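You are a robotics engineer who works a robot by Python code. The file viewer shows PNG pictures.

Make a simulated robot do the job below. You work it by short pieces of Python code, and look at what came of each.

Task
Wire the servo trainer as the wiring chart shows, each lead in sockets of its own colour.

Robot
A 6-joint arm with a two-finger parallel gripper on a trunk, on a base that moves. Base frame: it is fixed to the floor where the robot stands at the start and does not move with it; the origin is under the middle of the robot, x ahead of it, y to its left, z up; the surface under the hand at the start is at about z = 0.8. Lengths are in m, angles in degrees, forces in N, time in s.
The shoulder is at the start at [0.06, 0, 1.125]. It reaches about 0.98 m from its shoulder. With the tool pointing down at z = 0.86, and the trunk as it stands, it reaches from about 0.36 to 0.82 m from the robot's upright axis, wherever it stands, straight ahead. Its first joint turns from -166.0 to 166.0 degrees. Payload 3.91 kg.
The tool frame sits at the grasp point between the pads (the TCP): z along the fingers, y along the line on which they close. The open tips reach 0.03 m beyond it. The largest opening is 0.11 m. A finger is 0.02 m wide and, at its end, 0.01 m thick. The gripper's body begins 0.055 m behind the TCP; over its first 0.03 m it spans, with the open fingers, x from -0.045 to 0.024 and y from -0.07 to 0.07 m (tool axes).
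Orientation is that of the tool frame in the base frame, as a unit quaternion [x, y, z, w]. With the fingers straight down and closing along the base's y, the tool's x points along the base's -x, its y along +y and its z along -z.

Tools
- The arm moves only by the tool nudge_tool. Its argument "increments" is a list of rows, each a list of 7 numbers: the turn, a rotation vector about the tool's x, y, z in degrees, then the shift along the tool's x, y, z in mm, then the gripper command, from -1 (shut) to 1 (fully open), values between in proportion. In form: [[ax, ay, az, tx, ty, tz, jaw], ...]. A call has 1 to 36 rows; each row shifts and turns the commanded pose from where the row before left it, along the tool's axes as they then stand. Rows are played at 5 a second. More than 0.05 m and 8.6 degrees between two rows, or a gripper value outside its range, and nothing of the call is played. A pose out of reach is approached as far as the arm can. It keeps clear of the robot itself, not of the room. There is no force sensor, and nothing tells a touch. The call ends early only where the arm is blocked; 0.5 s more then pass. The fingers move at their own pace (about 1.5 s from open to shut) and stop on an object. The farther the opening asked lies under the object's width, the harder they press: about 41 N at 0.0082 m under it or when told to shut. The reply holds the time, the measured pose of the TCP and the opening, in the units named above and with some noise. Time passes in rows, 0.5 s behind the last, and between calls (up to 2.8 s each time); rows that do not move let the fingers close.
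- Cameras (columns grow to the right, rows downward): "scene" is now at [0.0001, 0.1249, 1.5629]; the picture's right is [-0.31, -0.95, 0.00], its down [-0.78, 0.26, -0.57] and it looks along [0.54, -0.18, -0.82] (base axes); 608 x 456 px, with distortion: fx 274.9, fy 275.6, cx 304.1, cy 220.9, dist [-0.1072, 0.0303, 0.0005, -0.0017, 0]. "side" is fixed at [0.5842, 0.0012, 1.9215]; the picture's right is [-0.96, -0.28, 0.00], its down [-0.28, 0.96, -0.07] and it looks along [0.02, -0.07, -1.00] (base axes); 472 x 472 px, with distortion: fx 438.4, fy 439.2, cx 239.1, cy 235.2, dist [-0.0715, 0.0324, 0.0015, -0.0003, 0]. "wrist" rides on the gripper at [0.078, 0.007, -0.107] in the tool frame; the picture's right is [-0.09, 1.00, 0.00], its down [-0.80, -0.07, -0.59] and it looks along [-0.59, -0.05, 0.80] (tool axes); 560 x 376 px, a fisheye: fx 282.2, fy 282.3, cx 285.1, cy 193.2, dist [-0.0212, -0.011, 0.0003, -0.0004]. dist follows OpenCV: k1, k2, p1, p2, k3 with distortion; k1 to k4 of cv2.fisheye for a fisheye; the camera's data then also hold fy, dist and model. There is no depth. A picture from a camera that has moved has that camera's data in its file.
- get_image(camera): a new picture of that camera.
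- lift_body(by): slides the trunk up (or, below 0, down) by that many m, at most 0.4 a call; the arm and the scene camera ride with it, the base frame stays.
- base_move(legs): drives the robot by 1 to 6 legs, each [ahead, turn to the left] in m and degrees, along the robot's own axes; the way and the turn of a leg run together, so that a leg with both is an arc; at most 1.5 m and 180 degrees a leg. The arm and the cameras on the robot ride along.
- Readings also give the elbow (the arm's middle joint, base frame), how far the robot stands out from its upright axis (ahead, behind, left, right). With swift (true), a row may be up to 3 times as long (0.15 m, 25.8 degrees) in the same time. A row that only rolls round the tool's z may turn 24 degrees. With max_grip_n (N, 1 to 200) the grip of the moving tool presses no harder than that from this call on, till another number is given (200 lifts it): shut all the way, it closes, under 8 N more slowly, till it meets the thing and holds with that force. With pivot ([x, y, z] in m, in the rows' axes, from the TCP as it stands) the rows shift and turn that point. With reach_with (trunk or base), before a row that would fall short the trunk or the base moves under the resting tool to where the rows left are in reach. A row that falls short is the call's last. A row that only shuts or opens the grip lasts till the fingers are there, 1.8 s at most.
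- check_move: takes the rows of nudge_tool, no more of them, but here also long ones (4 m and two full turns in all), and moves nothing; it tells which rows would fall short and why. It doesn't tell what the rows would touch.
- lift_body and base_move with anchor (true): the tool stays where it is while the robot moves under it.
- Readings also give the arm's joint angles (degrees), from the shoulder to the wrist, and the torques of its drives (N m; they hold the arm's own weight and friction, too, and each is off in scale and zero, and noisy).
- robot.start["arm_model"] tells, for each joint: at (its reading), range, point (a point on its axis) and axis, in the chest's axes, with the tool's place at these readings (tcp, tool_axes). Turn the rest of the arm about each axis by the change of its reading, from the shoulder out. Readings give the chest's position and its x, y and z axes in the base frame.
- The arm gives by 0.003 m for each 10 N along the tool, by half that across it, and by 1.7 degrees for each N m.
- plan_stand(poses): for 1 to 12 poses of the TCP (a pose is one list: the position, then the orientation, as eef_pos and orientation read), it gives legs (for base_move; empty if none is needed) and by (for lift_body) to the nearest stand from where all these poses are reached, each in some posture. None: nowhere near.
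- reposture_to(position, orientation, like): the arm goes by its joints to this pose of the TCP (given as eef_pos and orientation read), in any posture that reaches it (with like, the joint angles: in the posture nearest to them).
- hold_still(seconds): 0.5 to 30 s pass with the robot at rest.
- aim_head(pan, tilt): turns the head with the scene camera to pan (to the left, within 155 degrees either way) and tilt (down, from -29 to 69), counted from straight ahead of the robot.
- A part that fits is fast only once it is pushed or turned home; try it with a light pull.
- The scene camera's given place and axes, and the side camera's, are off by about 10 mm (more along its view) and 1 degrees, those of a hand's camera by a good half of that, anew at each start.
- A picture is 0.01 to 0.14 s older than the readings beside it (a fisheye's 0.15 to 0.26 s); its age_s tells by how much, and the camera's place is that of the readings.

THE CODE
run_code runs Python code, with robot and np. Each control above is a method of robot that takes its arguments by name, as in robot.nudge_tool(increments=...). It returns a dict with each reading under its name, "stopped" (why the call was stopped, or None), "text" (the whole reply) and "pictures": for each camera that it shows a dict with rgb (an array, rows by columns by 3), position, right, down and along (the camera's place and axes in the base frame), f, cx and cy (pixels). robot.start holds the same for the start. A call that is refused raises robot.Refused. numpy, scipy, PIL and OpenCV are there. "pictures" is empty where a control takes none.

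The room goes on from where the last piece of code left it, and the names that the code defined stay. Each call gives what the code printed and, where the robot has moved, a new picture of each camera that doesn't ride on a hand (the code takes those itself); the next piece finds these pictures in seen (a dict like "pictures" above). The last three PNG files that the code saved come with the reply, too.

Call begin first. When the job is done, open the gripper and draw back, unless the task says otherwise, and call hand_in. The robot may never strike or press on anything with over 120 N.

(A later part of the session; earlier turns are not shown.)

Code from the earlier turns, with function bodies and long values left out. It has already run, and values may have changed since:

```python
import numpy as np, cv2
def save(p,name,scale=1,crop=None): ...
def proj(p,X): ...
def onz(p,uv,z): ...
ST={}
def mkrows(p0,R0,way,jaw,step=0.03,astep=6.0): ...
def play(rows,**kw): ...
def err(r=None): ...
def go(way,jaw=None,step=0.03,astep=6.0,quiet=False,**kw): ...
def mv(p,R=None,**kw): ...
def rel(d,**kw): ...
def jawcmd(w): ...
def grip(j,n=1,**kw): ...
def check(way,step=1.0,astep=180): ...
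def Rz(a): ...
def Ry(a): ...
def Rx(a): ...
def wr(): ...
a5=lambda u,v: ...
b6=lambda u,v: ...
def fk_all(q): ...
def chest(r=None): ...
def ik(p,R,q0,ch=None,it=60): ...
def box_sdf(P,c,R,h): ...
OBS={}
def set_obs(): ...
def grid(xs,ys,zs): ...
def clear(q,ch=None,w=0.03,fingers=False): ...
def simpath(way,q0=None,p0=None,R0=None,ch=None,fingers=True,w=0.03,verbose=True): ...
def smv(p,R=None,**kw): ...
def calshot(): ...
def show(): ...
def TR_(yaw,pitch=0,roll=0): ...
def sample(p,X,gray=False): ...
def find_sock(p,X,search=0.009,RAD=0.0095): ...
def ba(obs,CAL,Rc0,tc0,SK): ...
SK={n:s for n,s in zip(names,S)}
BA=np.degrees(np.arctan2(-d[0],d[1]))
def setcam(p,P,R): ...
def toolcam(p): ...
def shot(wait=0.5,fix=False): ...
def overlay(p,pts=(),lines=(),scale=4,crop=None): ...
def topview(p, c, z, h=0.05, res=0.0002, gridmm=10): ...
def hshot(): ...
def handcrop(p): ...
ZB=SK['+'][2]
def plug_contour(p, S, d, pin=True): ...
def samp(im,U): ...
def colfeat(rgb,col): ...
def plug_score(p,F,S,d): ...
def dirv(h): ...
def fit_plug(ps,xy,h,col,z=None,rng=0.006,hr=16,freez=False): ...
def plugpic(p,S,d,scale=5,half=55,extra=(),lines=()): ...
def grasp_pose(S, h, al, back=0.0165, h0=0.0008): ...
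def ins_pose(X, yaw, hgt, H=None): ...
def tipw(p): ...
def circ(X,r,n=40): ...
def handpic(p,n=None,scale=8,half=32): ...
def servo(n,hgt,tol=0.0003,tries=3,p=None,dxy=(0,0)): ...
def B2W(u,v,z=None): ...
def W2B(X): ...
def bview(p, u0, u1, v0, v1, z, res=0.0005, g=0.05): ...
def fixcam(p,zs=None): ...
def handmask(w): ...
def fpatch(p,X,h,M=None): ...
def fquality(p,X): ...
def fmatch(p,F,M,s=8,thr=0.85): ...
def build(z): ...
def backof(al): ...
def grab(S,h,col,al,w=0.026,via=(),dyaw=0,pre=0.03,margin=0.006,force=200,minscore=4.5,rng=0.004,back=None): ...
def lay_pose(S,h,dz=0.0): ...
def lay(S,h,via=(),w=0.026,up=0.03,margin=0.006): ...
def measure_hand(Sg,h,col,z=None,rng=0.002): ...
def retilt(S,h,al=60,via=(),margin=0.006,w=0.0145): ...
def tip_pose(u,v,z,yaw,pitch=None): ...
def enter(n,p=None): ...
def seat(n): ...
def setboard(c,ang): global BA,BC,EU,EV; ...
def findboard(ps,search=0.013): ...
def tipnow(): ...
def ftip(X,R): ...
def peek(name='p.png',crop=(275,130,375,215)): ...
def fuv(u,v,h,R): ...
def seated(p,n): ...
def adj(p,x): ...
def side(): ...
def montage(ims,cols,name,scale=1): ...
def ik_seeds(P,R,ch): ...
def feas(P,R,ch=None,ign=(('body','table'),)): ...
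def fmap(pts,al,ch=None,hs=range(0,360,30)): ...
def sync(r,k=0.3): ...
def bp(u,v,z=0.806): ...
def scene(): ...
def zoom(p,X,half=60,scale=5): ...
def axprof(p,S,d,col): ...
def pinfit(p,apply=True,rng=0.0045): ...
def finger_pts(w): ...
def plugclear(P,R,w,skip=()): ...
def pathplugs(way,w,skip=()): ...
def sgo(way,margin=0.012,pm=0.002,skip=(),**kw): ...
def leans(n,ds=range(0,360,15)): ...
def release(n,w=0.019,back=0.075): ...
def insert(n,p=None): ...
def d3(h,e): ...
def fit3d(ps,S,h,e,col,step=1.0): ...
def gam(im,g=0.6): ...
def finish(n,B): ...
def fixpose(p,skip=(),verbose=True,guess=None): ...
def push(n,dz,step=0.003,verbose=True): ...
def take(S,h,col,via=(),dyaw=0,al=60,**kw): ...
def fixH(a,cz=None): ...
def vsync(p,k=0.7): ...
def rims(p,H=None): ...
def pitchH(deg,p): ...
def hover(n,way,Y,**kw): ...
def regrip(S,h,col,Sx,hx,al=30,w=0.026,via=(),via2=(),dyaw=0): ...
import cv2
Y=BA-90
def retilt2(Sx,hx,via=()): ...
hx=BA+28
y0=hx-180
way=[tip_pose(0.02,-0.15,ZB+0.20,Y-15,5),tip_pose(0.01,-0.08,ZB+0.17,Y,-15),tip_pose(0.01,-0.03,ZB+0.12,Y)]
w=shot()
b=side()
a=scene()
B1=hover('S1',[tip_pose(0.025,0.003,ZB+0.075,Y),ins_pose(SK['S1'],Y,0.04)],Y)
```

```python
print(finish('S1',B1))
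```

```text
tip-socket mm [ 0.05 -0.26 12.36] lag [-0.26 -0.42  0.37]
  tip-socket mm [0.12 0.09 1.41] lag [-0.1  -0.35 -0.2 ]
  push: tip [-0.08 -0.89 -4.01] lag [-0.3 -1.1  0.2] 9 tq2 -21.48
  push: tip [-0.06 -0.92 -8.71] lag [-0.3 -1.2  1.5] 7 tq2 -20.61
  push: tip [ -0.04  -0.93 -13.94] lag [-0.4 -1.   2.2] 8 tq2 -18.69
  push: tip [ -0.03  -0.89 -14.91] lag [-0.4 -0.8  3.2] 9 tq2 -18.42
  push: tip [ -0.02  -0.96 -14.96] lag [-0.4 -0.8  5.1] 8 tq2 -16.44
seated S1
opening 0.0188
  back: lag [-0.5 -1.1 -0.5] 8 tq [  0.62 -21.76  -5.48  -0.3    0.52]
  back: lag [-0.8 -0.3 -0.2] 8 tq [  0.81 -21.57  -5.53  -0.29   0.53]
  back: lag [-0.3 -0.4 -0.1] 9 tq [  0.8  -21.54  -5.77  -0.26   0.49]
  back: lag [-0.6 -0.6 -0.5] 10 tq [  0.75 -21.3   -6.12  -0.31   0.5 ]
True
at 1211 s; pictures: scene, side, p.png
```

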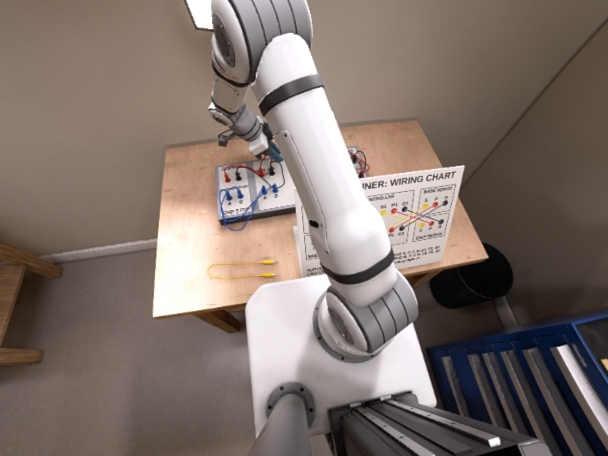

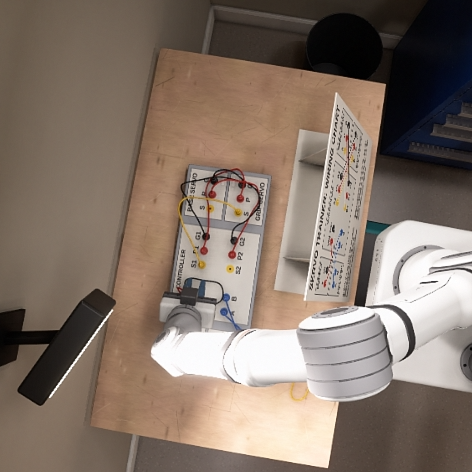

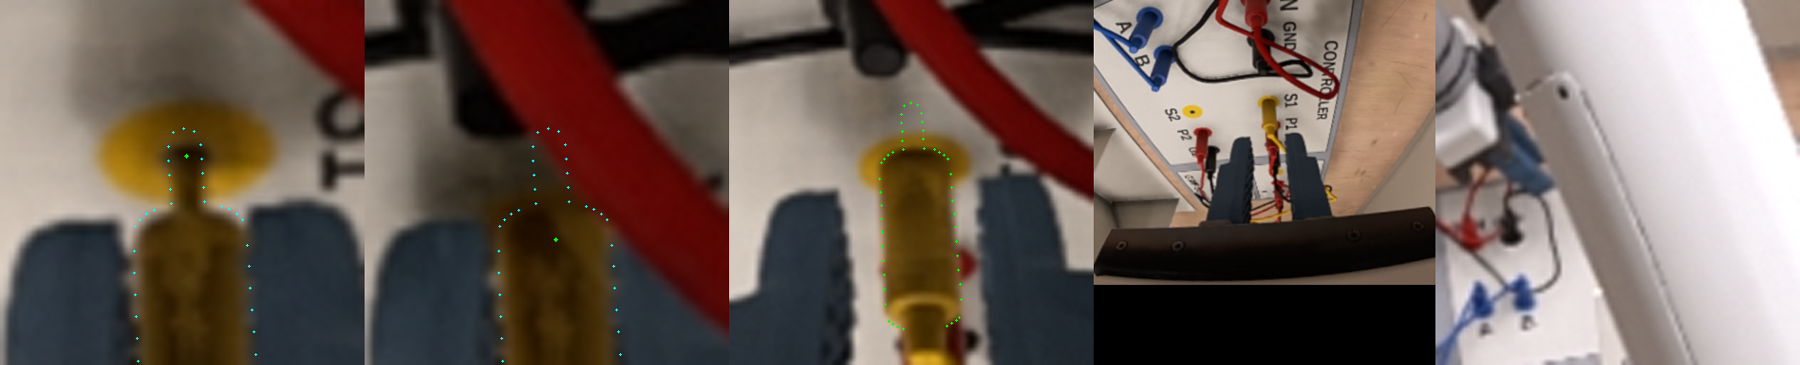

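```python
sgo([fuv(0.0,0.02,0.11,TR_(Y,-25)),fuv(-0.02,-0.03,0.14,TR_(Y,0))],step=0.015,margin=0.015)
b=side(); a=scene()
r=robot.hold_still(seconds=0.5); print(r['text'])
PL=[]
for uv in [(-0.255,0.117),(-0.293,0.12)]:
    S,h=fit_plug(b,bp(*uv)[:2],BA+265,'y',z=0.806,rng=0.014,hr=16); PL.append((S,h)); print(W2B(S),h-BA)
S,h=PL[0]
for al in (60,45,30,15):
    P,R=grasp_pose(S,h,al); r=feas(P,R); print(al,None if r is None else (r[0],np.round(r[1])))
montage([bview(b,-0.45,-0.05,-0.1,0.45,0.806,res=0.0006)]+[plugpic(b,S,dirv(h),8,25) for S,h in PL],3,'p.png')
```

```text
at [ 0.6309 -0.0142  1.0113] err mm [-0.1 -0.5  1.5] deg [ 0.12 -0.56 -0.01] open 0.0188 q [-1.6, 22.7, 0.0, 118.2, 0.2, 38.7, 89.1]
time_s: 1213.8
eef_pos: [0.6316, -0.0123, 1.0103]
orientation: [0.652, 0.758, 0.003, 0.003]
opening: 0.0188
joint angles: [-1.6, 22.8, 0.0, 118.1, 0.0, 38.7, 89.3]
joint torques: [0.65, -16.11, -0.8, -6.89, -0.08, 0.12, -0.01]
elbow: [0.3698, -0.05, 1.4803]
trunk travel left (down, up): [-0.55, 0.06]
robot x, y, heading: [0.1234, -0.0799, 6.1]
stands out: [0.571, 0.26, 0.263, 0.263]
chest position: [0.1221, -0.0828, 1.1249]
chest axes: [[0.994, 0.109, -0.0002], [-0.109, 0.994, 0.0], [0.0002, 0.0, 1.0]]
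head pan, tilt: [-9.9, 62.0]
  plug shoulder [0.3764 0.0991 0.806 ] heading 269.3 score 6.7
[-0.2549  0.1196] 260.67254174586134
  plug shoulder [0.3383 0.0996 0.806 ] heading 269.3 score 5.8
[-0.2925  0.1259] 260.6734307303364
60 ((0.054, 'flange', 'table'), array([-57.,  60.,   0., 115., -25.,  65.,  -3.]))
45 ((0.079, 'body', 'board'), array([-54.,  52.,   0., 124., -27.,  48.,  -3.]))
30 ((0.039, 'cam', 'chart'), array([-51.,  46.,   0., 133., -31.,  31.,  -1.]))
15 ((0.001, 'cam', 'chart'), array([-45.,  41.,   0., 142., -45.,  13.,   7.]))
at 1214 s; pictures: scene, side, p.png
```

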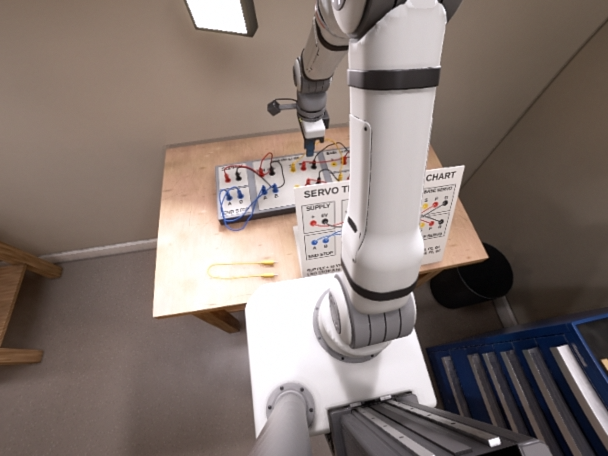

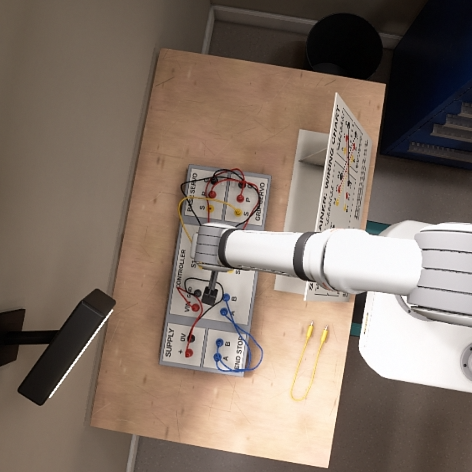

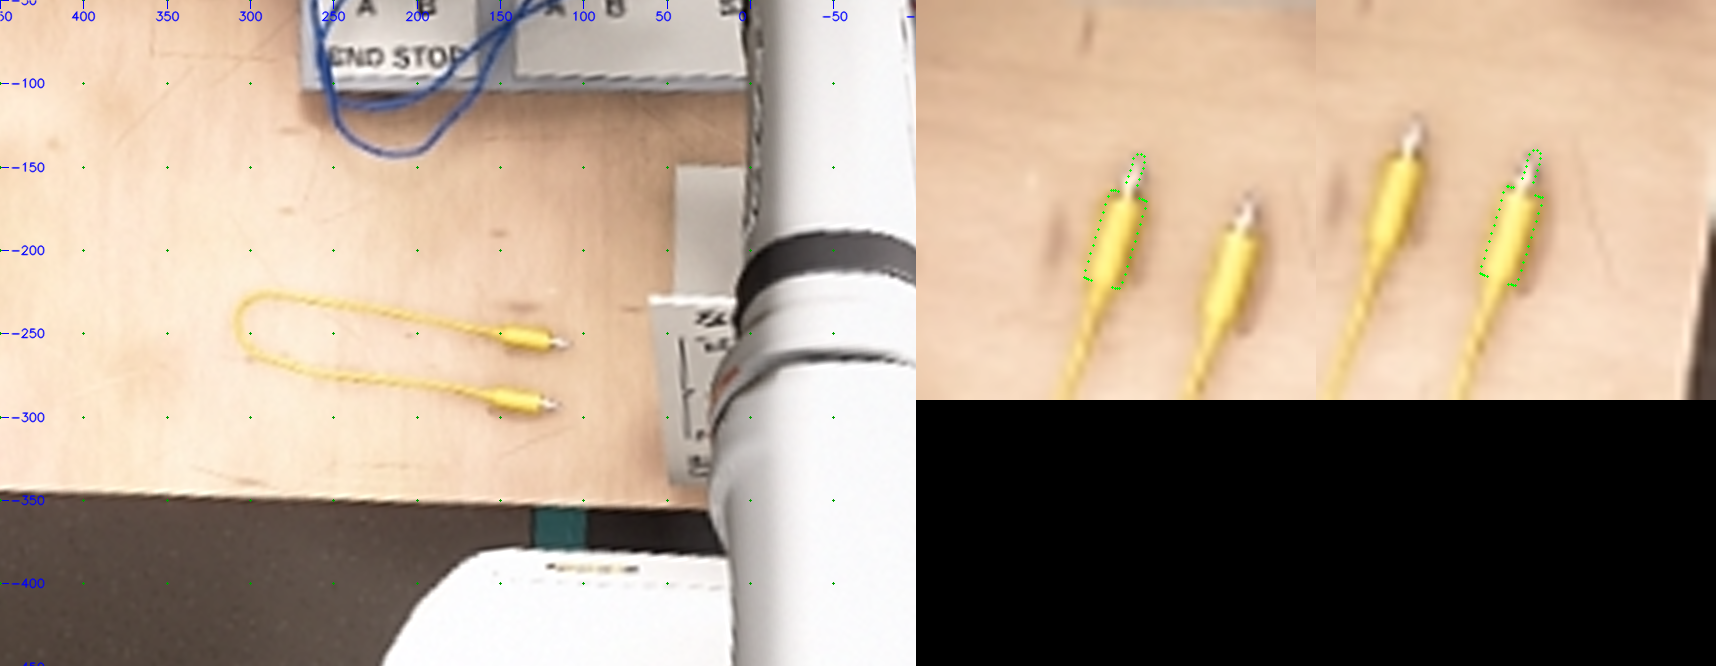

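```python
hd=np.radians(6.1); Rb=np.array([[np.cos(hd),-np.sin(hd),0],[np.sin(hd),np.cos(hd),0],[0,0,1]])
for z in (0.9,1.0,1.05):
    print(z,[np.round(Rb.T@(onz(b,uv,z)-np.array([0.1234,-0.08,0])),3) if np.ndim(onz(b,uv,z))==1 else np.round(Rb.T@(onz(b,uv,z)[0]-np.array([0.1234,-0.08,0])),3) for uv in [(366,292),(358,352),(382,377)]])
OBS['plat']=(np.array([0.1234,-0.08,0])+Rb@np.array([0.0,0.0,0.0])+[0,0,0.93],Rb,np.array([0.205,0.235,0.08]))
print(OBS['board'][1], Rb)
S,h=PL[0]; P,R=grasp_pose(S,h,60)
via=[fuv(-0.03,0.08,0.15,TR_(0,0)),fuv(-0.09,0.19,0.15,TR_(55,10)),fuv(-0.21,0.19,0.09,TR_(h-180,45))]
simpath(via+[(P-R[:,2]*0.03,R),(P,R)])
q=feas(P,R)[1]; print(clear(q))
print(check(via+[(P-R[:,2]*0.03,R),(P,R)]))
```

```text
0.9 [array([0.175, 0.044, 0.9  ]), array([0.17 , 0.182, 0.9  ]), array([0.105, 0.229, 0.9  ])]
1.0 [array([0.203, 0.044, 1.   ]), array([0.199, 0.168, 1.   ]), array([0.141, 0.21 , 1.   ])]
1.05 [array([0.218, 0.043, 1.05 ]), array([0.213, 0.161, 1.05 ]), array([0.158, 0.2  , 1.05 ])]
[[ 0.9887 -0.1497  0.    ]
 [ 0.1497  0.9887  0.    ]
 [ 0.      0.      1.    ]] [[ 0.9943 -0.1063  0.    ]
 [ 0.1063  0.9943  0.    ]
 [ 0.      0.      1.    ]]
  sim ok True maxjump 4.8 q [-57.  60.   0. 115. -25.  65.  -3.] [(0.004, 'fing', 'table', 4), (0.016, 'body', 'plat', 4), (0.018, 'body', 'table', 4), (0.04, 'upper', 'plat', 0)]
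[(0.016, 'body', 'plat'), (0.018, 'body', 'table'), (0.04, 'upper', 'plat'), (0.043, 'cam', 'plat'), (0.054, 'flange', 'table'), (0.068, 'wrist', 'table'), (0.071, 'body', 'board'), (0.072, 'fore', 'table'), (0.074, 'flange', 'plat'), (0.089, 'wrist', 'board'), (0.092, 'wrist', 'plat'), (0.094, 'flange', 'board'), (0.095, 'fore', 'plat'), (0.107, 'fore', 'board'), (0.119, 'cam', 'table'), (0.123, 'cam', 'chart'), (0.137, 'body', 'chart'), (0.143, 'cam', 'board'), (0.156, 'upper', 'chart'), (0.176, 'upper', 'gusset'), (0.184, 'flange', 'chart'), (0.212, 'fore', 'chart'), (0.215, 'cam', 'gusset'), (0.217, 'wrist', 'chart'), (0.219, 'body', 'gusset'), (0.265, 'upper', 'table'), (0.275, 'flange', 'gusset'), (0.305, 'upper', 'lamp'), (0.306, 'wrist', 'gusset'), (0.307, 'fore', 'lamp'), (0.31, 'fore', 'gusset'), (0.363, 'upper', 'lamparm'), (0.366, 'fore', 'lamparm'), (0.377, 'upper', 'board'), (0.382, 'wrist', 'lamp'), (0.407, 'wrist', 'wall'), (0.41, 'flange', 'lamp'), (0.412, 'cam', 'lamp'), (0.429, 'fore', 'wall'), (0.43, 'body', 'lamp'), (0.435, 'body', 'wall'), (0.436, 'wrist', 'lamparm'), (0.439, 'flange', 'wall'), (0.449, 'upper', 'wall'), (0.465, 'flange', 'lamparm'), (0.467, 'cam', 'lamparm'), (0.479, 'cam', 'wall'), (0.481, 'body', 'lamparm')]
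every row is in reach
at 1214 s; pictures: scene, side
```

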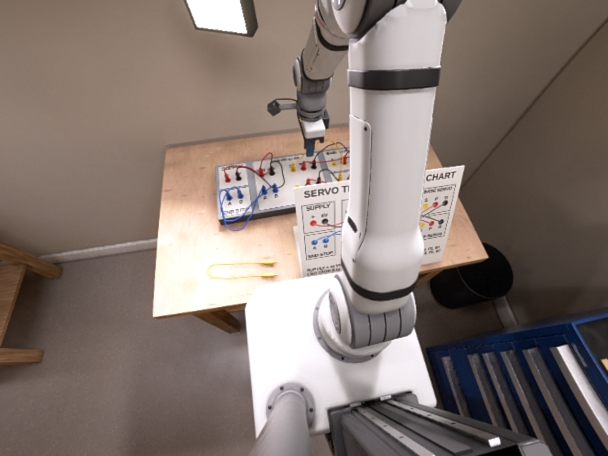

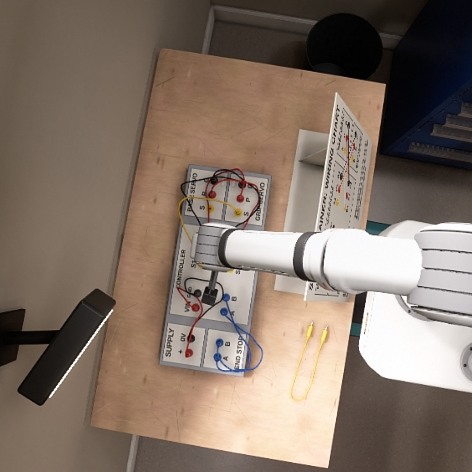

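```python
grip(jawcmd(0.026))
sgo(via,step=0.02,astep=5,margin=0.012)
a=take(S,h,'y',al=60,rng=0.006)
print(ST['H'],a['nob'])
```

```text
opening 0.0259
at [0.4117 0.1979 0.9515] err mm [1.2 1.3 0.5] deg [-0.26 -0.04 -0.23] open 0.0259 q [-54.8, 39.2, 0.0, 114.8, -21.0, 69.0, -12.6]
  fix 1 sockets 10 labels; dP [-0.2  -1.12 -0.09] dR [0.01 0.06 0.11] rms 0.04
  plug shoulder [0.3758 0.0959 0.806 ] heading 270.8 score 11.0
  plug shoulder [0.3759 0.0962 0.806 ] heading 270.6 score 10.5
opening 0.0109
  fix 1 sockets 6 labels; dP [ 0.2  -0.94 -0.04] dR [-0.08 -0.    0.01] rms 0.03
  plug shoulder [0.3765 0.0972 0.806 ] heading 271.0 score 9.7
  in tool [ 0.0018 -0.0004  0.0406] [0.4988 0.     0.8667] corner z 0.801 moved mm [0.6 1.1 0. ]
  pin: along 0.5 mm (contrast 58), across -0.05 (40)
(array([0.0022, 0.0003, 0.0413]), array([0.4988, 0.    , 0.8667])) 7
at 1228 s; pictures: scene, side, g.png
```

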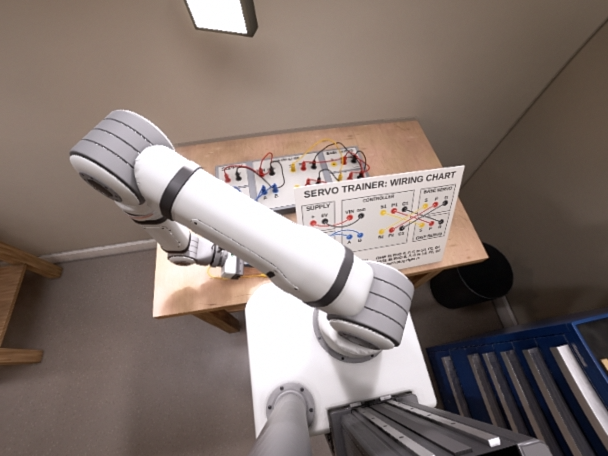

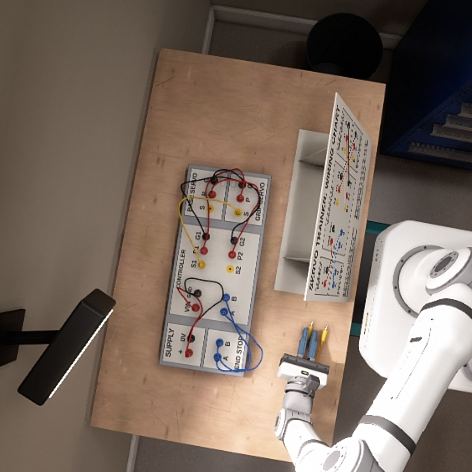

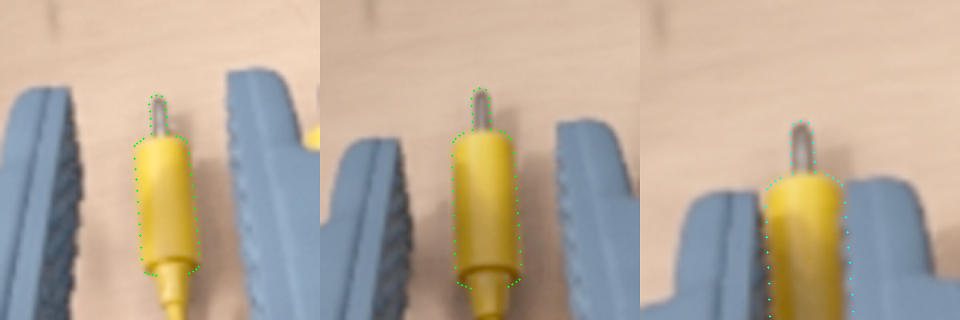

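```python
y0=h-180
way=[(ST['p']+[0,0,0.02],ST['R']),tip_pose(-0.24,0.15,ZB+0.06,y0,45),tip_pose(-0.225,0.18,ZB+0.18,y0,18),tip_pose(-0.215,0.17,ZB+0.32,y0,0),tip_pose(-0.19,0.16,1.31,y0,0)]
way2=[tip_pose(-0.08,0.08,1.32,y0-40,0),tip_pose(-0.05,-0.08,1.32,y0-100,0),tip_pose(-0.07,-0.22,1.32,Y,0),tip_pose(-0.10,-0.25,1.30,Y,0)]
simpath(way+way2)
print(check(way+way2))
```

```text
sim ok True maxjump 4.4 q [30.  5.  0. 85.  0. 90. 58.] [(0.013, 'body', 'plat', 0), (0.014, 'fing', 'table', 0), (0.029, 'body', 'table', 0), (0.04, 'upper', 'plat', 0)]
every row is in reach
at 1228 s; pictures: scene, side
```

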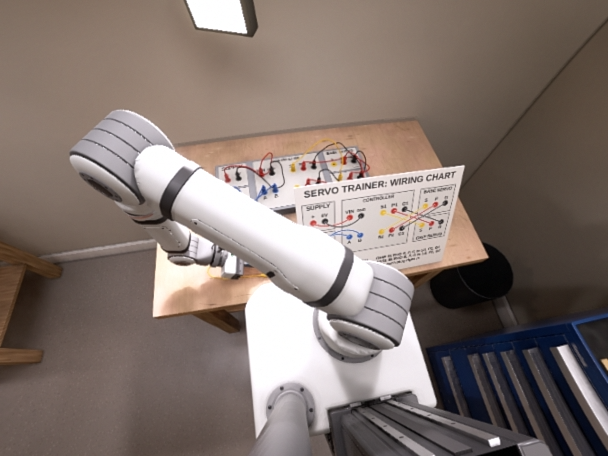

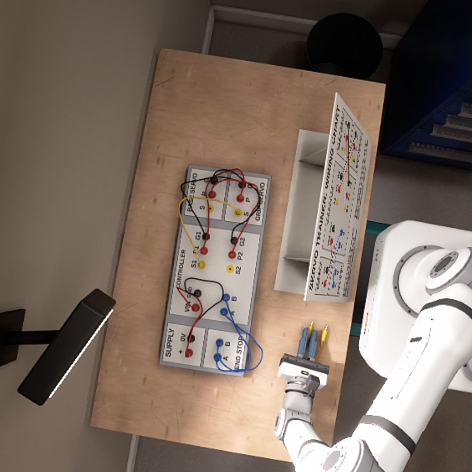

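```python
sgo(way,step=0.012,astep=4,margin=0.008)
robot.hold_still(seconds=1.5)
a=scene(); b=side()
```

```text
at [0.434  0.1593 1.3629] err mm [-0.9  1.5 -0.3] deg [-0.   -0.    0.23] open 0.0109 q [-36.6, -8.9, 0.0, 98.2, 0.0, 90.7, -46.6]
at 1243 s; pictures: scene, side
```

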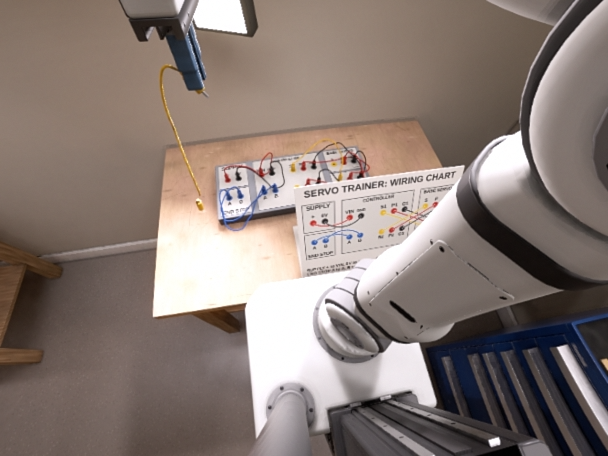

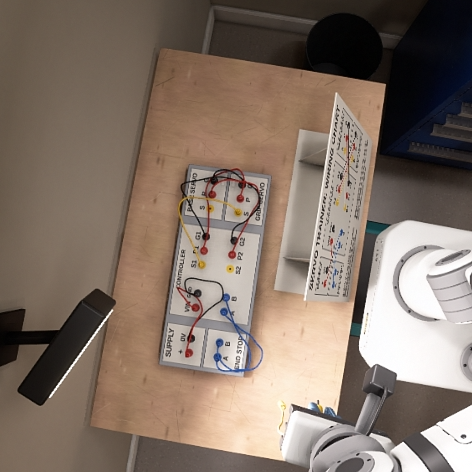

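```python
sgo(way2+[tip_pose(-0.10,-0.24,ZB+0.36,Y,0)],step=0.010,astep=4,margin=0.012)
robot.hold_still(seconds=3)
a=scene(); b=side()
montage([bview(b,-0.2,0.25,-0.55,-0.1,0.806,res=0.0008),zoom(a,bp(-0.05,-0.3,0.95),110,2.5)],2,'p.png')
```

```text
at [ 0.5848 -0.2413  1.2531] err mm [0.3 1.  0.1] deg [-0.01  0.16  0.15] open 0.0109 q [28.6, 4.5, 0.0, 100.8, 0.0, 74.8, 58.9]
at 1264 s; pictures: scene, side, p.png
```

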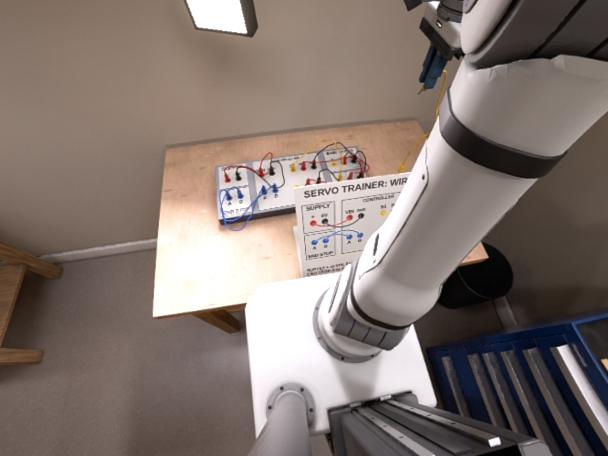

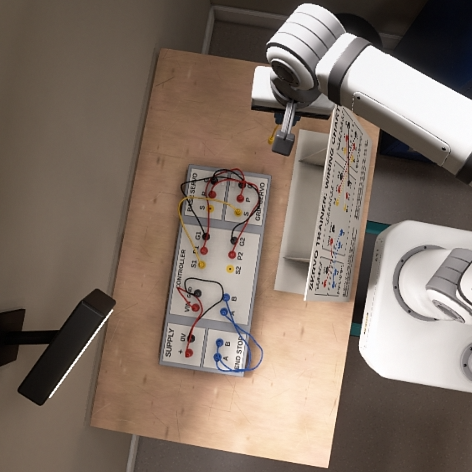

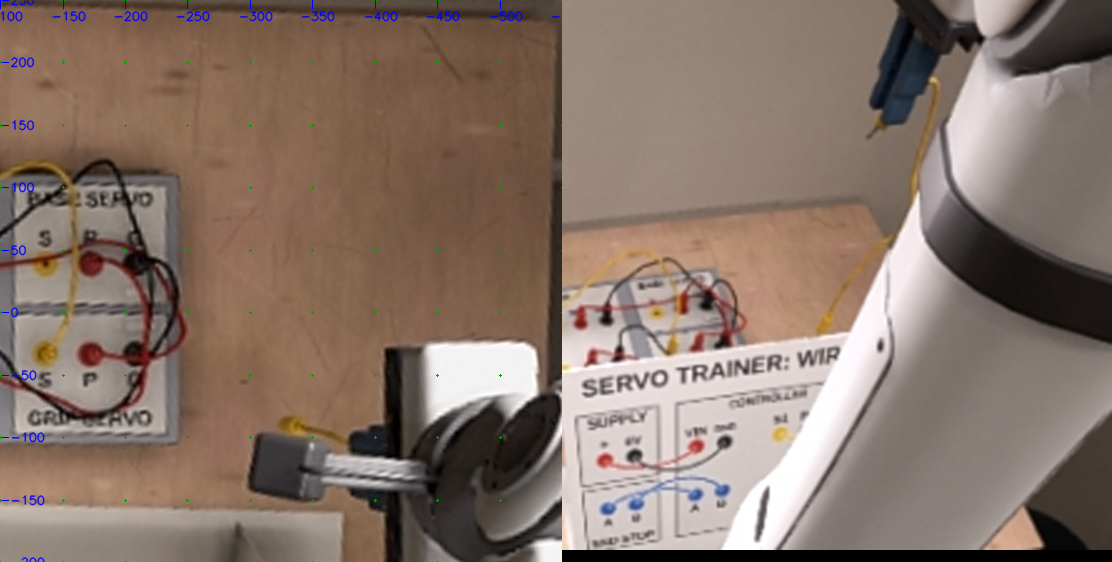

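```python
b0=b
sgo([tip_pose(-0.115,-0.26,ZB+0.35,Y,0)],step=0.005,margin=0.008)
robot.hold_still(seconds=1.5)
way=[tip_pose(-0.115,-0.26,1.145,Y,0),tip_pose(-0.10,-0.26,1.115,Y,0),tip_pose(-0.05,-0.255,1.07,Y,0),tip_pose(0.005,-0.23,1.03,Y,-10),tip_pose(0.008,-0.16,ZB+0.135,Y),tip_pose(0.008,-0.118,ZB+0.10,Y),tip_pose(0.008,-0.118,ZB+0.05,Y)]
sgo(way,step=0.010,margin=0.008)
w=shot(fix=True); a=scene(); b=side()
montage([bview(b,-0.2,0.2,-0.45,-0.0,0.806,res=0.0008),gam(cv2.resize(w['rgb'][:260,180:440],None,fx=3,fy=3,interpolation=cv2.INTER_CUBIC))],2,'p.png')
```

```text
at [ 0.5725 -0.2641  1.2444] err mm [-0.2  0.2  1.4] deg [-0.   -0.    0.15] open 0.0109 q [32.0, 4.5, 0.0, 102.4, 0.0, 73.1, 55.5]
at [ 0.6696 -0.0774  0.942 ] err mm [0.7 0.7 1.6] deg [ 0.01 -0.21  0.01] open 0.0109 q [-5.6, 36.5, 0.0, 114.4, -48.4, 41.9, 133.7]
  fix 1 sockets 9 labels; dP [-0.52 -0.38  0.41] dR [ 0.02 -0.41  0.27] rms 0.05
at 1281 s; pictures: scene, side, p.png
```

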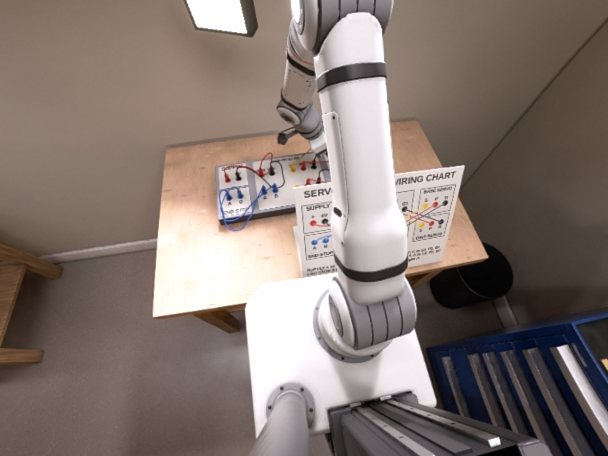

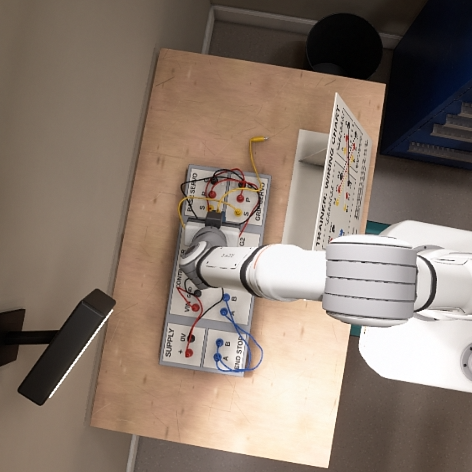

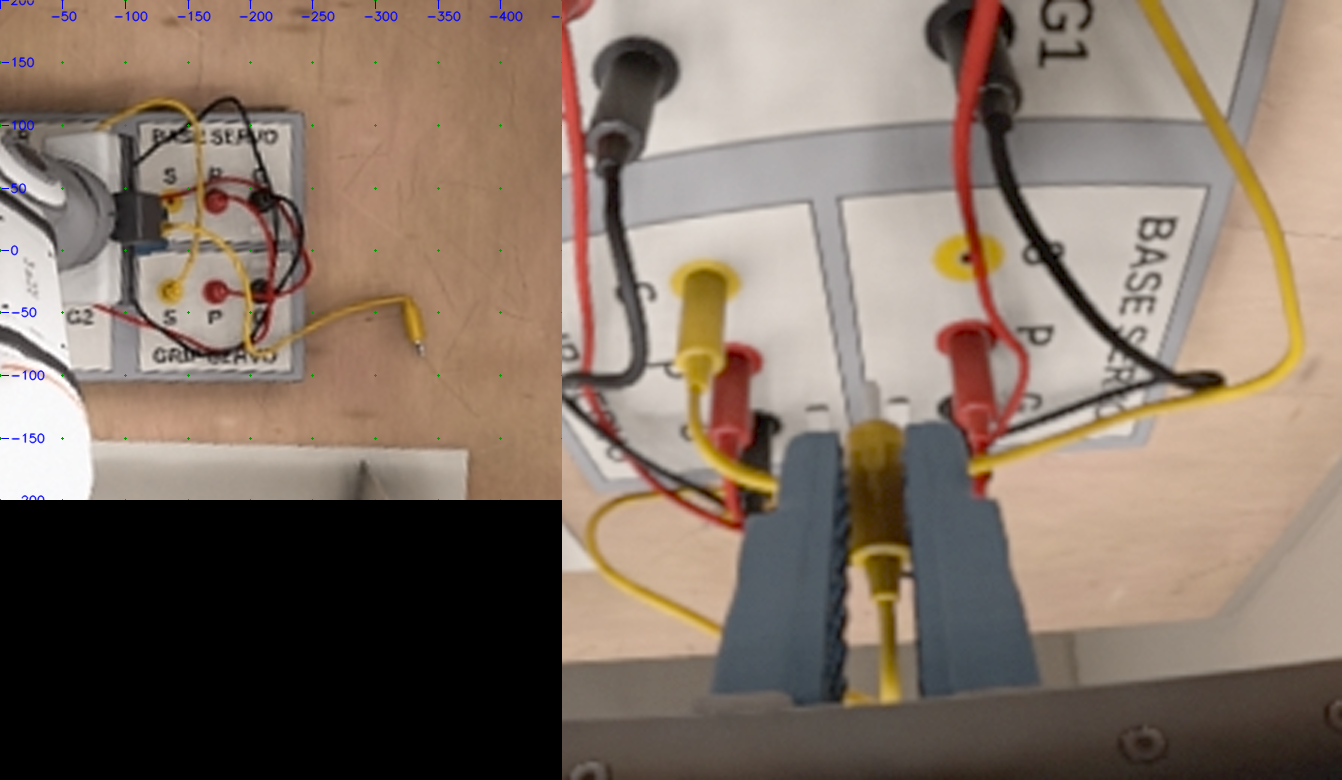

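```python
w1=w
sgo([tip_pose(0.005,-0.125,ZB+0.013,Y)],step=0.008,margin=0.008)
w2=shot(fix=True)
def redcurve(p,rows,c0,c1):
    im=p['rgb'].astype(float); f=im[...,0]-0.5*(im[...,1]+im[...,2]); f=f/(im.sum(-1)/3+20)
    y=(im[...,1]-im[...,2])/(im.sum(-1)/3+20); f=f-np.maximum(y,0)*1.0
    out=[]
    for r_ in rows:
        s=f[r_,c0:c1]; k=np.argmax(s); m=np.clip(s-0.6*s[k],0,None); m[:max(k-6,0)]=0; m[k+7:]=0
        out.append((c0+(m*np.arange(len(m))).sum()/m.sum(),r_))
    return np.array(out)
C1=redcurve(w1,range(50,106,5),305,335); print(C1.round(1).tolist())
im=cv2.resize(w2['rgb'][:260,180:440],None,fx=3,fy=3,interpolation=cv2.INTER_CUBIC); im=gam(im).copy()
for hh,cc in [(0.01,(0,0,255)),(0.02,(0,255,0)),(0.03,(0,255,255)),(0.04,(255,0,255))]:
    for uv in C1:
        X=np.ravel(onz(w1,uv,ZB+hh)); q=proj(w2,X)[0]
        cv2.circle(im,(int((q[0]-180+0.5)*3),int((q[1]+0.5)*3)),2,cc,-1)
    print(hh,[np.round(W2B(np.ravel(onz(w1,uv,ZB+hh))),3).tolist() for uv in C1[::3]])
save(im,'p.png',1.3)
```

```text
at [ 0.6673 -0.0853  0.9028] err mm [ 0.4  0.2 -0.6] deg [ 0.01 -0.21  0.01] open 0.0109 q [-4.8, 40.9, 0.0, 114.7, -53.2, 38.6, 139.0]
  fix 1 sockets 10 labels; dP [-0.34 -0.65 -0.32] dR [ 0.04 -0.35  0.23] rms 0.05
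[[312.6, 50.0], [312.8, 55.0], [313.3, 60.0], [314.0, 65.0], [314.8, 70.0], [315.9, 75.0], [317.1, 80.0], [317.3, 85.0], [319.0, 90.0], [320.0, 95.0], [321.2, 100.0], [323.3, 105.0]]
0.01 [[0.032, -0.09], [0.033, -0.104], [0.035, -0.118], [0.038, -0.135]]
0.02 [[0.03, -0.082], [0.031, -0.095], [0.034, -0.109], [0.036, -0.124]]
0.03 [[0.029, -0.074], [0.03, -0.086], [0.032, -0.099], [0.034, -0.114]]
0.04 [[0.028, -0.067], [0.029, -0.078], [0.031, -0.09], [0.033, -0.103]]
at 1288 s; pictures: scene, side, p.png
```

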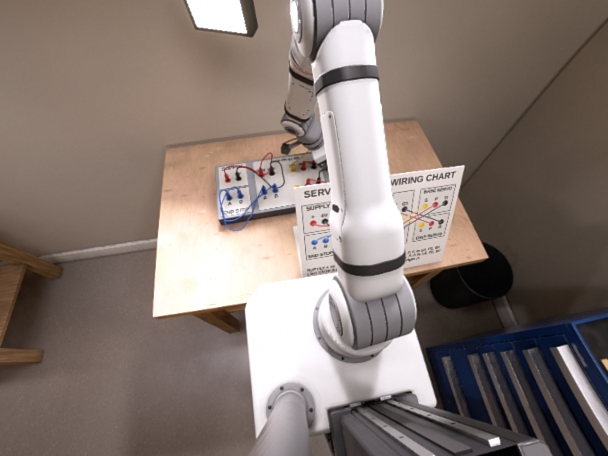

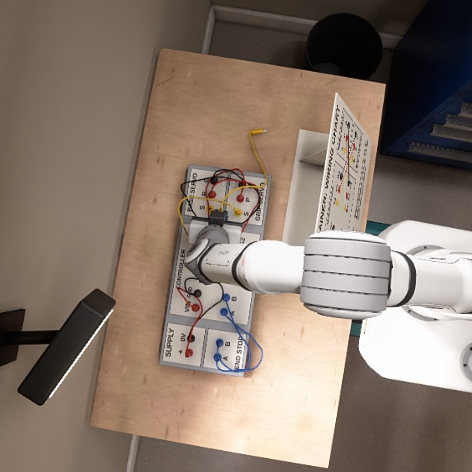

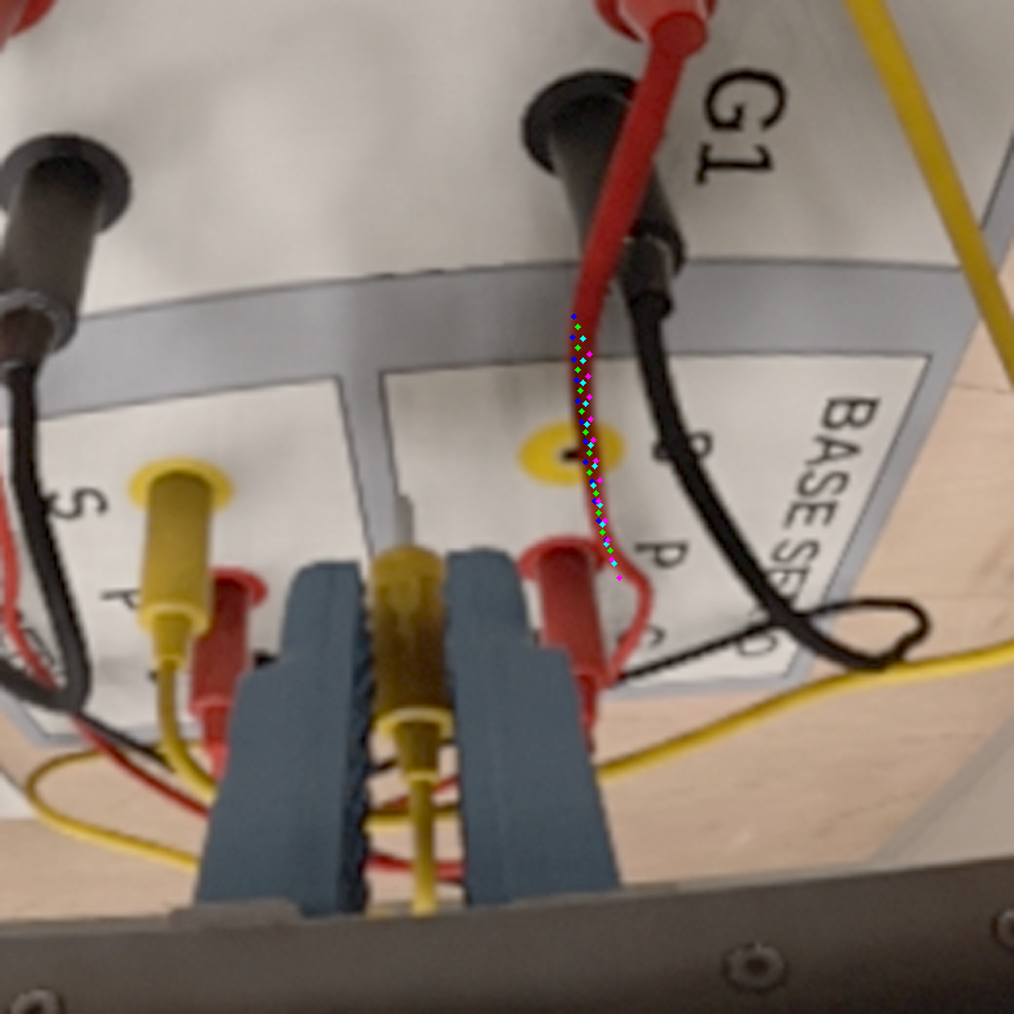

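```python
print(SK['Sb'][2]-ZB)
hs=SK['Sb'][2]-ZB+0.004
way=[tip_pose(0.012,-0.128,ZB+hs,Y),tip_pose(0.035,-0.128,ZB+hs,Y),tip_pose(0.062,-0.128,ZB+hs,Y)]
print([plugclear(P_,R_,0.011) for P_,R_ in way])
sgo(way,step=0.004,margin=0.008)
w3=shot(fix=True); print(np.round(W2B(tipw(w3)),4),tipw(w3)[2]-ZB,w3['r']['joint torques'])
sgo([tip_pose(0.03,-0.130,ZB+hs,Y),tip_pose(0.02,-0.130,ZB+hs+0.004,Y)],step=0.004,margin=0.008)
w4=shot(fix=True); pinfit(w4,apply=False)
montage([gam(cv2.resize(x['rgb'][:260,180:440],None,fx=3,fy=3,interpolation=cv2.INTER_CUBIC)) for x in (w3,w4)],2,'p.png')
```

```text
0.0
[(0.0256, 'Sg'), (0.0307, 'Pb'), (0.032, 'Pb')]
at [ 0.7243 -0.0808  0.8964] err mm [ 0.5 -0.9  2. ] deg [ 0.01 -0.21  0.01] open 0.0109 q [-4.1, 46.4, 0.0, 103.4, -48.1, 42.1, 131.7]
  fix 1 sockets 2 labels; dP [-0.61 -0.98  0.15] dR [ 0.01 -0.26  0.15] rms 0.04
[ 0.0616 -0.129 ] 0.004404279810823586 [0.73, -22.38, -0.75, -5.85, -0.36, 0.33, -0.07]
at [ 0.6828 -0.0878  0.8998] err mm [0.3 0.4 1.4] deg [ 0.01 -0.21  0.01] open 0.0109 q [-4.1, 42.4, 0.0, 111.9, -52.3, 39.1, 137.1]
  fix 0 sockets 8 labels; dP [-0.82 -0.6   0.71] dR [ 0.03 -0.33  0.22] rms 0.03
  pin: along 0.0 mm (contrast 49), across 0.00 (49)
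at 1297 s; pictures: scene, side, p.png
```

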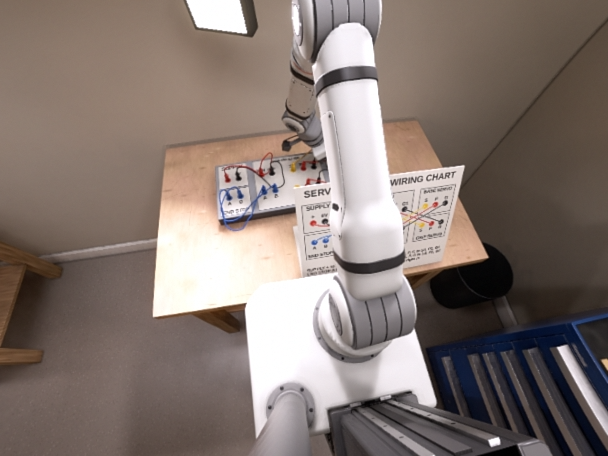

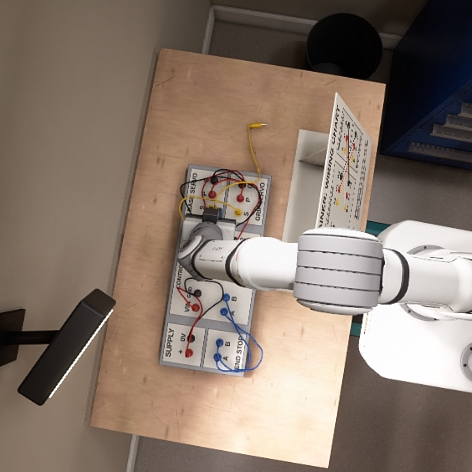

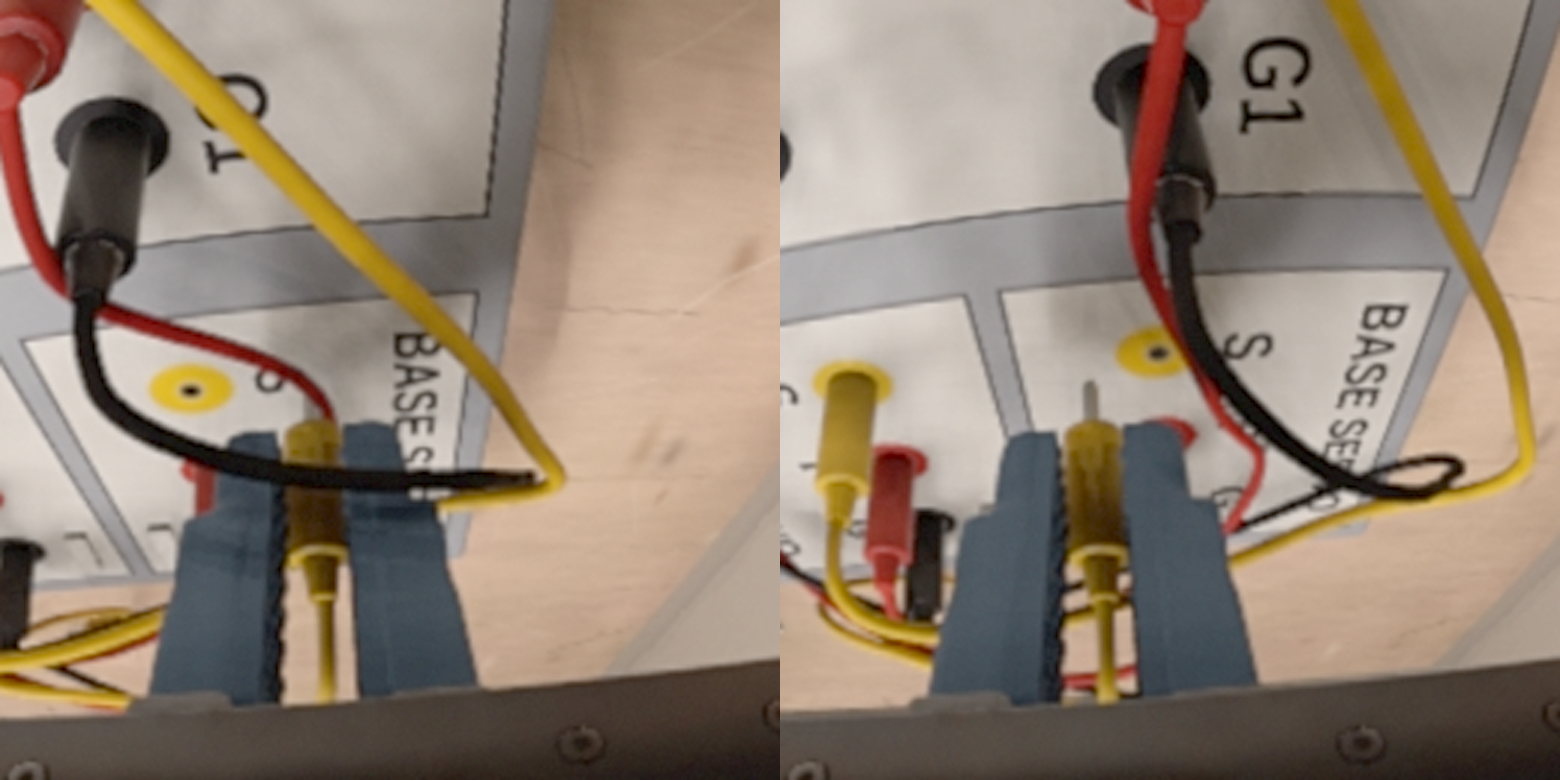

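```python
B1=hover('Sb',[],Y,hgt=0.008)
```

```text
at [ 0.6981 -0.0893  0.899 ] err mm [0.1 0.6 0.6] deg [-0.   -0.06 -0.03] open 0.0109 q [-3.6, 43.7, 0.0, 108.9, -51.0, 40.0, 134.8]
  fix 0 sockets 9 labels; dP [-1.05 -0.81 -0.01] dR [ 0.04 -0.37  0.22] rms 0.04
  pin: along -3.9 mm (contrast 9), across 0.10 (12)
tip [-0.6 -0.7  8.1] tq [0.92, -21.18, -1.04, -5.32, -0.26, 0.49, -0.07]
at 1299 s; pictures: scene, side, p.png
```

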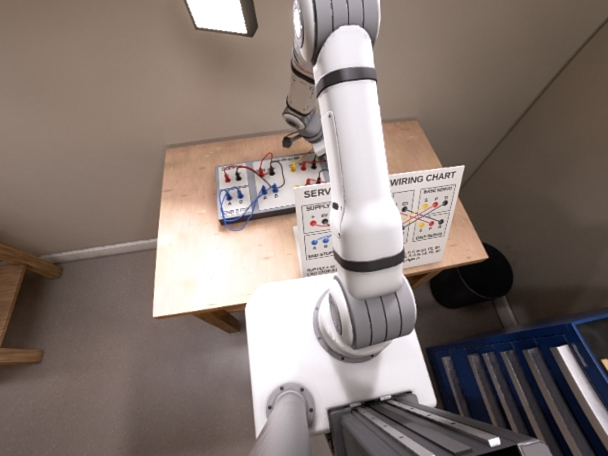

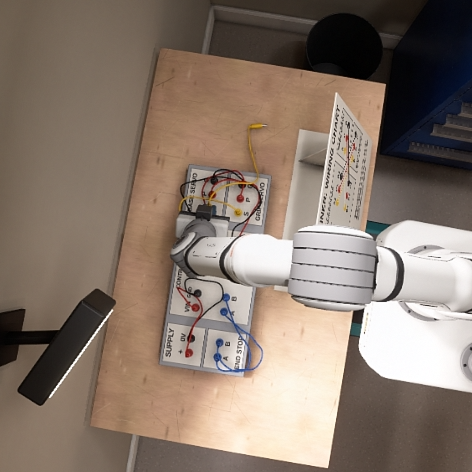

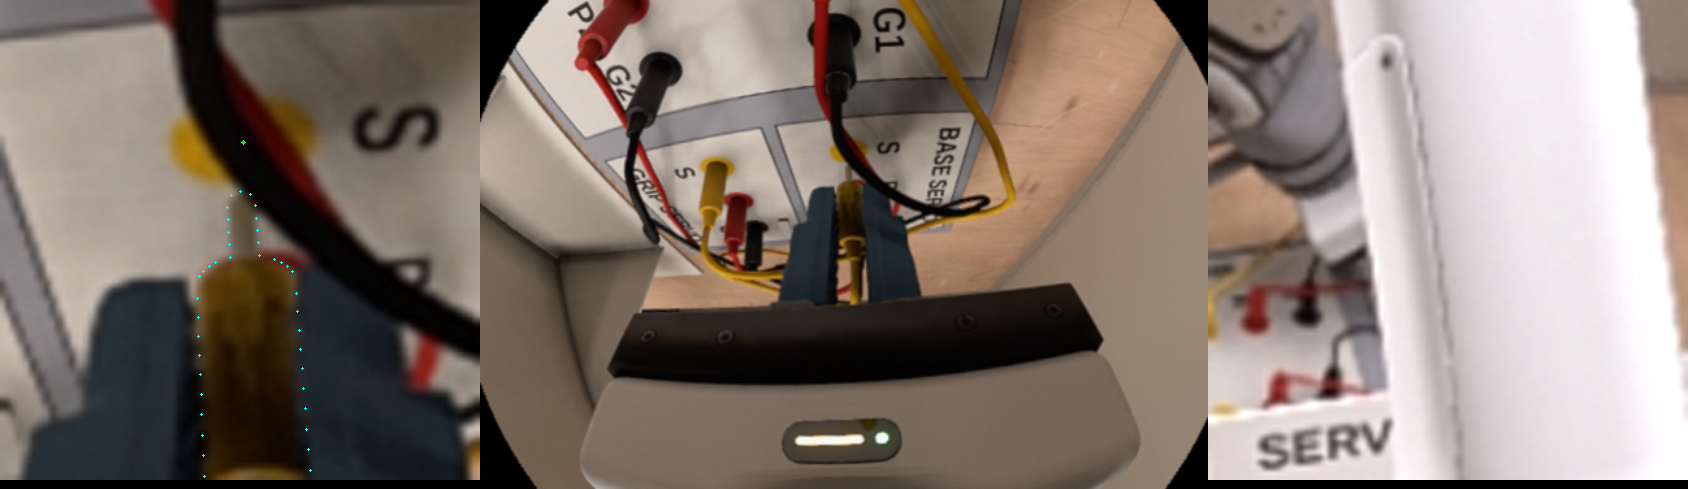

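```python
print(ST['H']); print(finish('Sb',B1))
```

```text
(array([0.0022, 0.0003, 0.0413]), array([0.4988, 0.    , 0.8667]))
  tip-socket mm [-0.63 -0.69  8.06] lag [-1.05 -0.81 -0.01]
  tip-socket mm [-0.27 -0.1   2.58] lag [-1.34 -0.93  0.57]
  push: tip [ 0.03 -0.26 -3.63] lag [-1.  -1.   1.4] 9 tq2 -20.77
  push: tip [ 0.05 -0.27 -8.4 ] lag [-1.  -0.7  2.5] 8 tq2 -19.63
  push: tip [  0.02  -0.2  -13.6 ] lag [-0.7 -0.8  3.4] 7 tq2 -18.39
  push: tip [  0.02  -0.25 -14.35] lag [-0.8 -0.8  4.6] 8 tq2 -17.44
  push: tip [  0.04  -0.29 -14.37] lag [-0.9 -0.6  6.5] 8 tq2 -14.46
seated Sb
opening 0.0185
  back: lag [-0.7 -0.6  0.2] 6 tq [  0.57 -21.17  -5.28  -0.25   0.5 ]
  back: lag [-0.8 -1.4  0.4] 9 tq [  0.57 -20.85  -5.34  -0.3    0.49]
  back: lag [-0.7  0.   1.2] 9 tq [  0.7  -20.81  -5.87  -0.3    0.48]
  back: lag [-0.5 -0.2  0.9] 10 tq [  0.84 -20.15  -5.8   -0.33   0.5 ]
True
at 1313 s; pictures: scene, side, p.png
```

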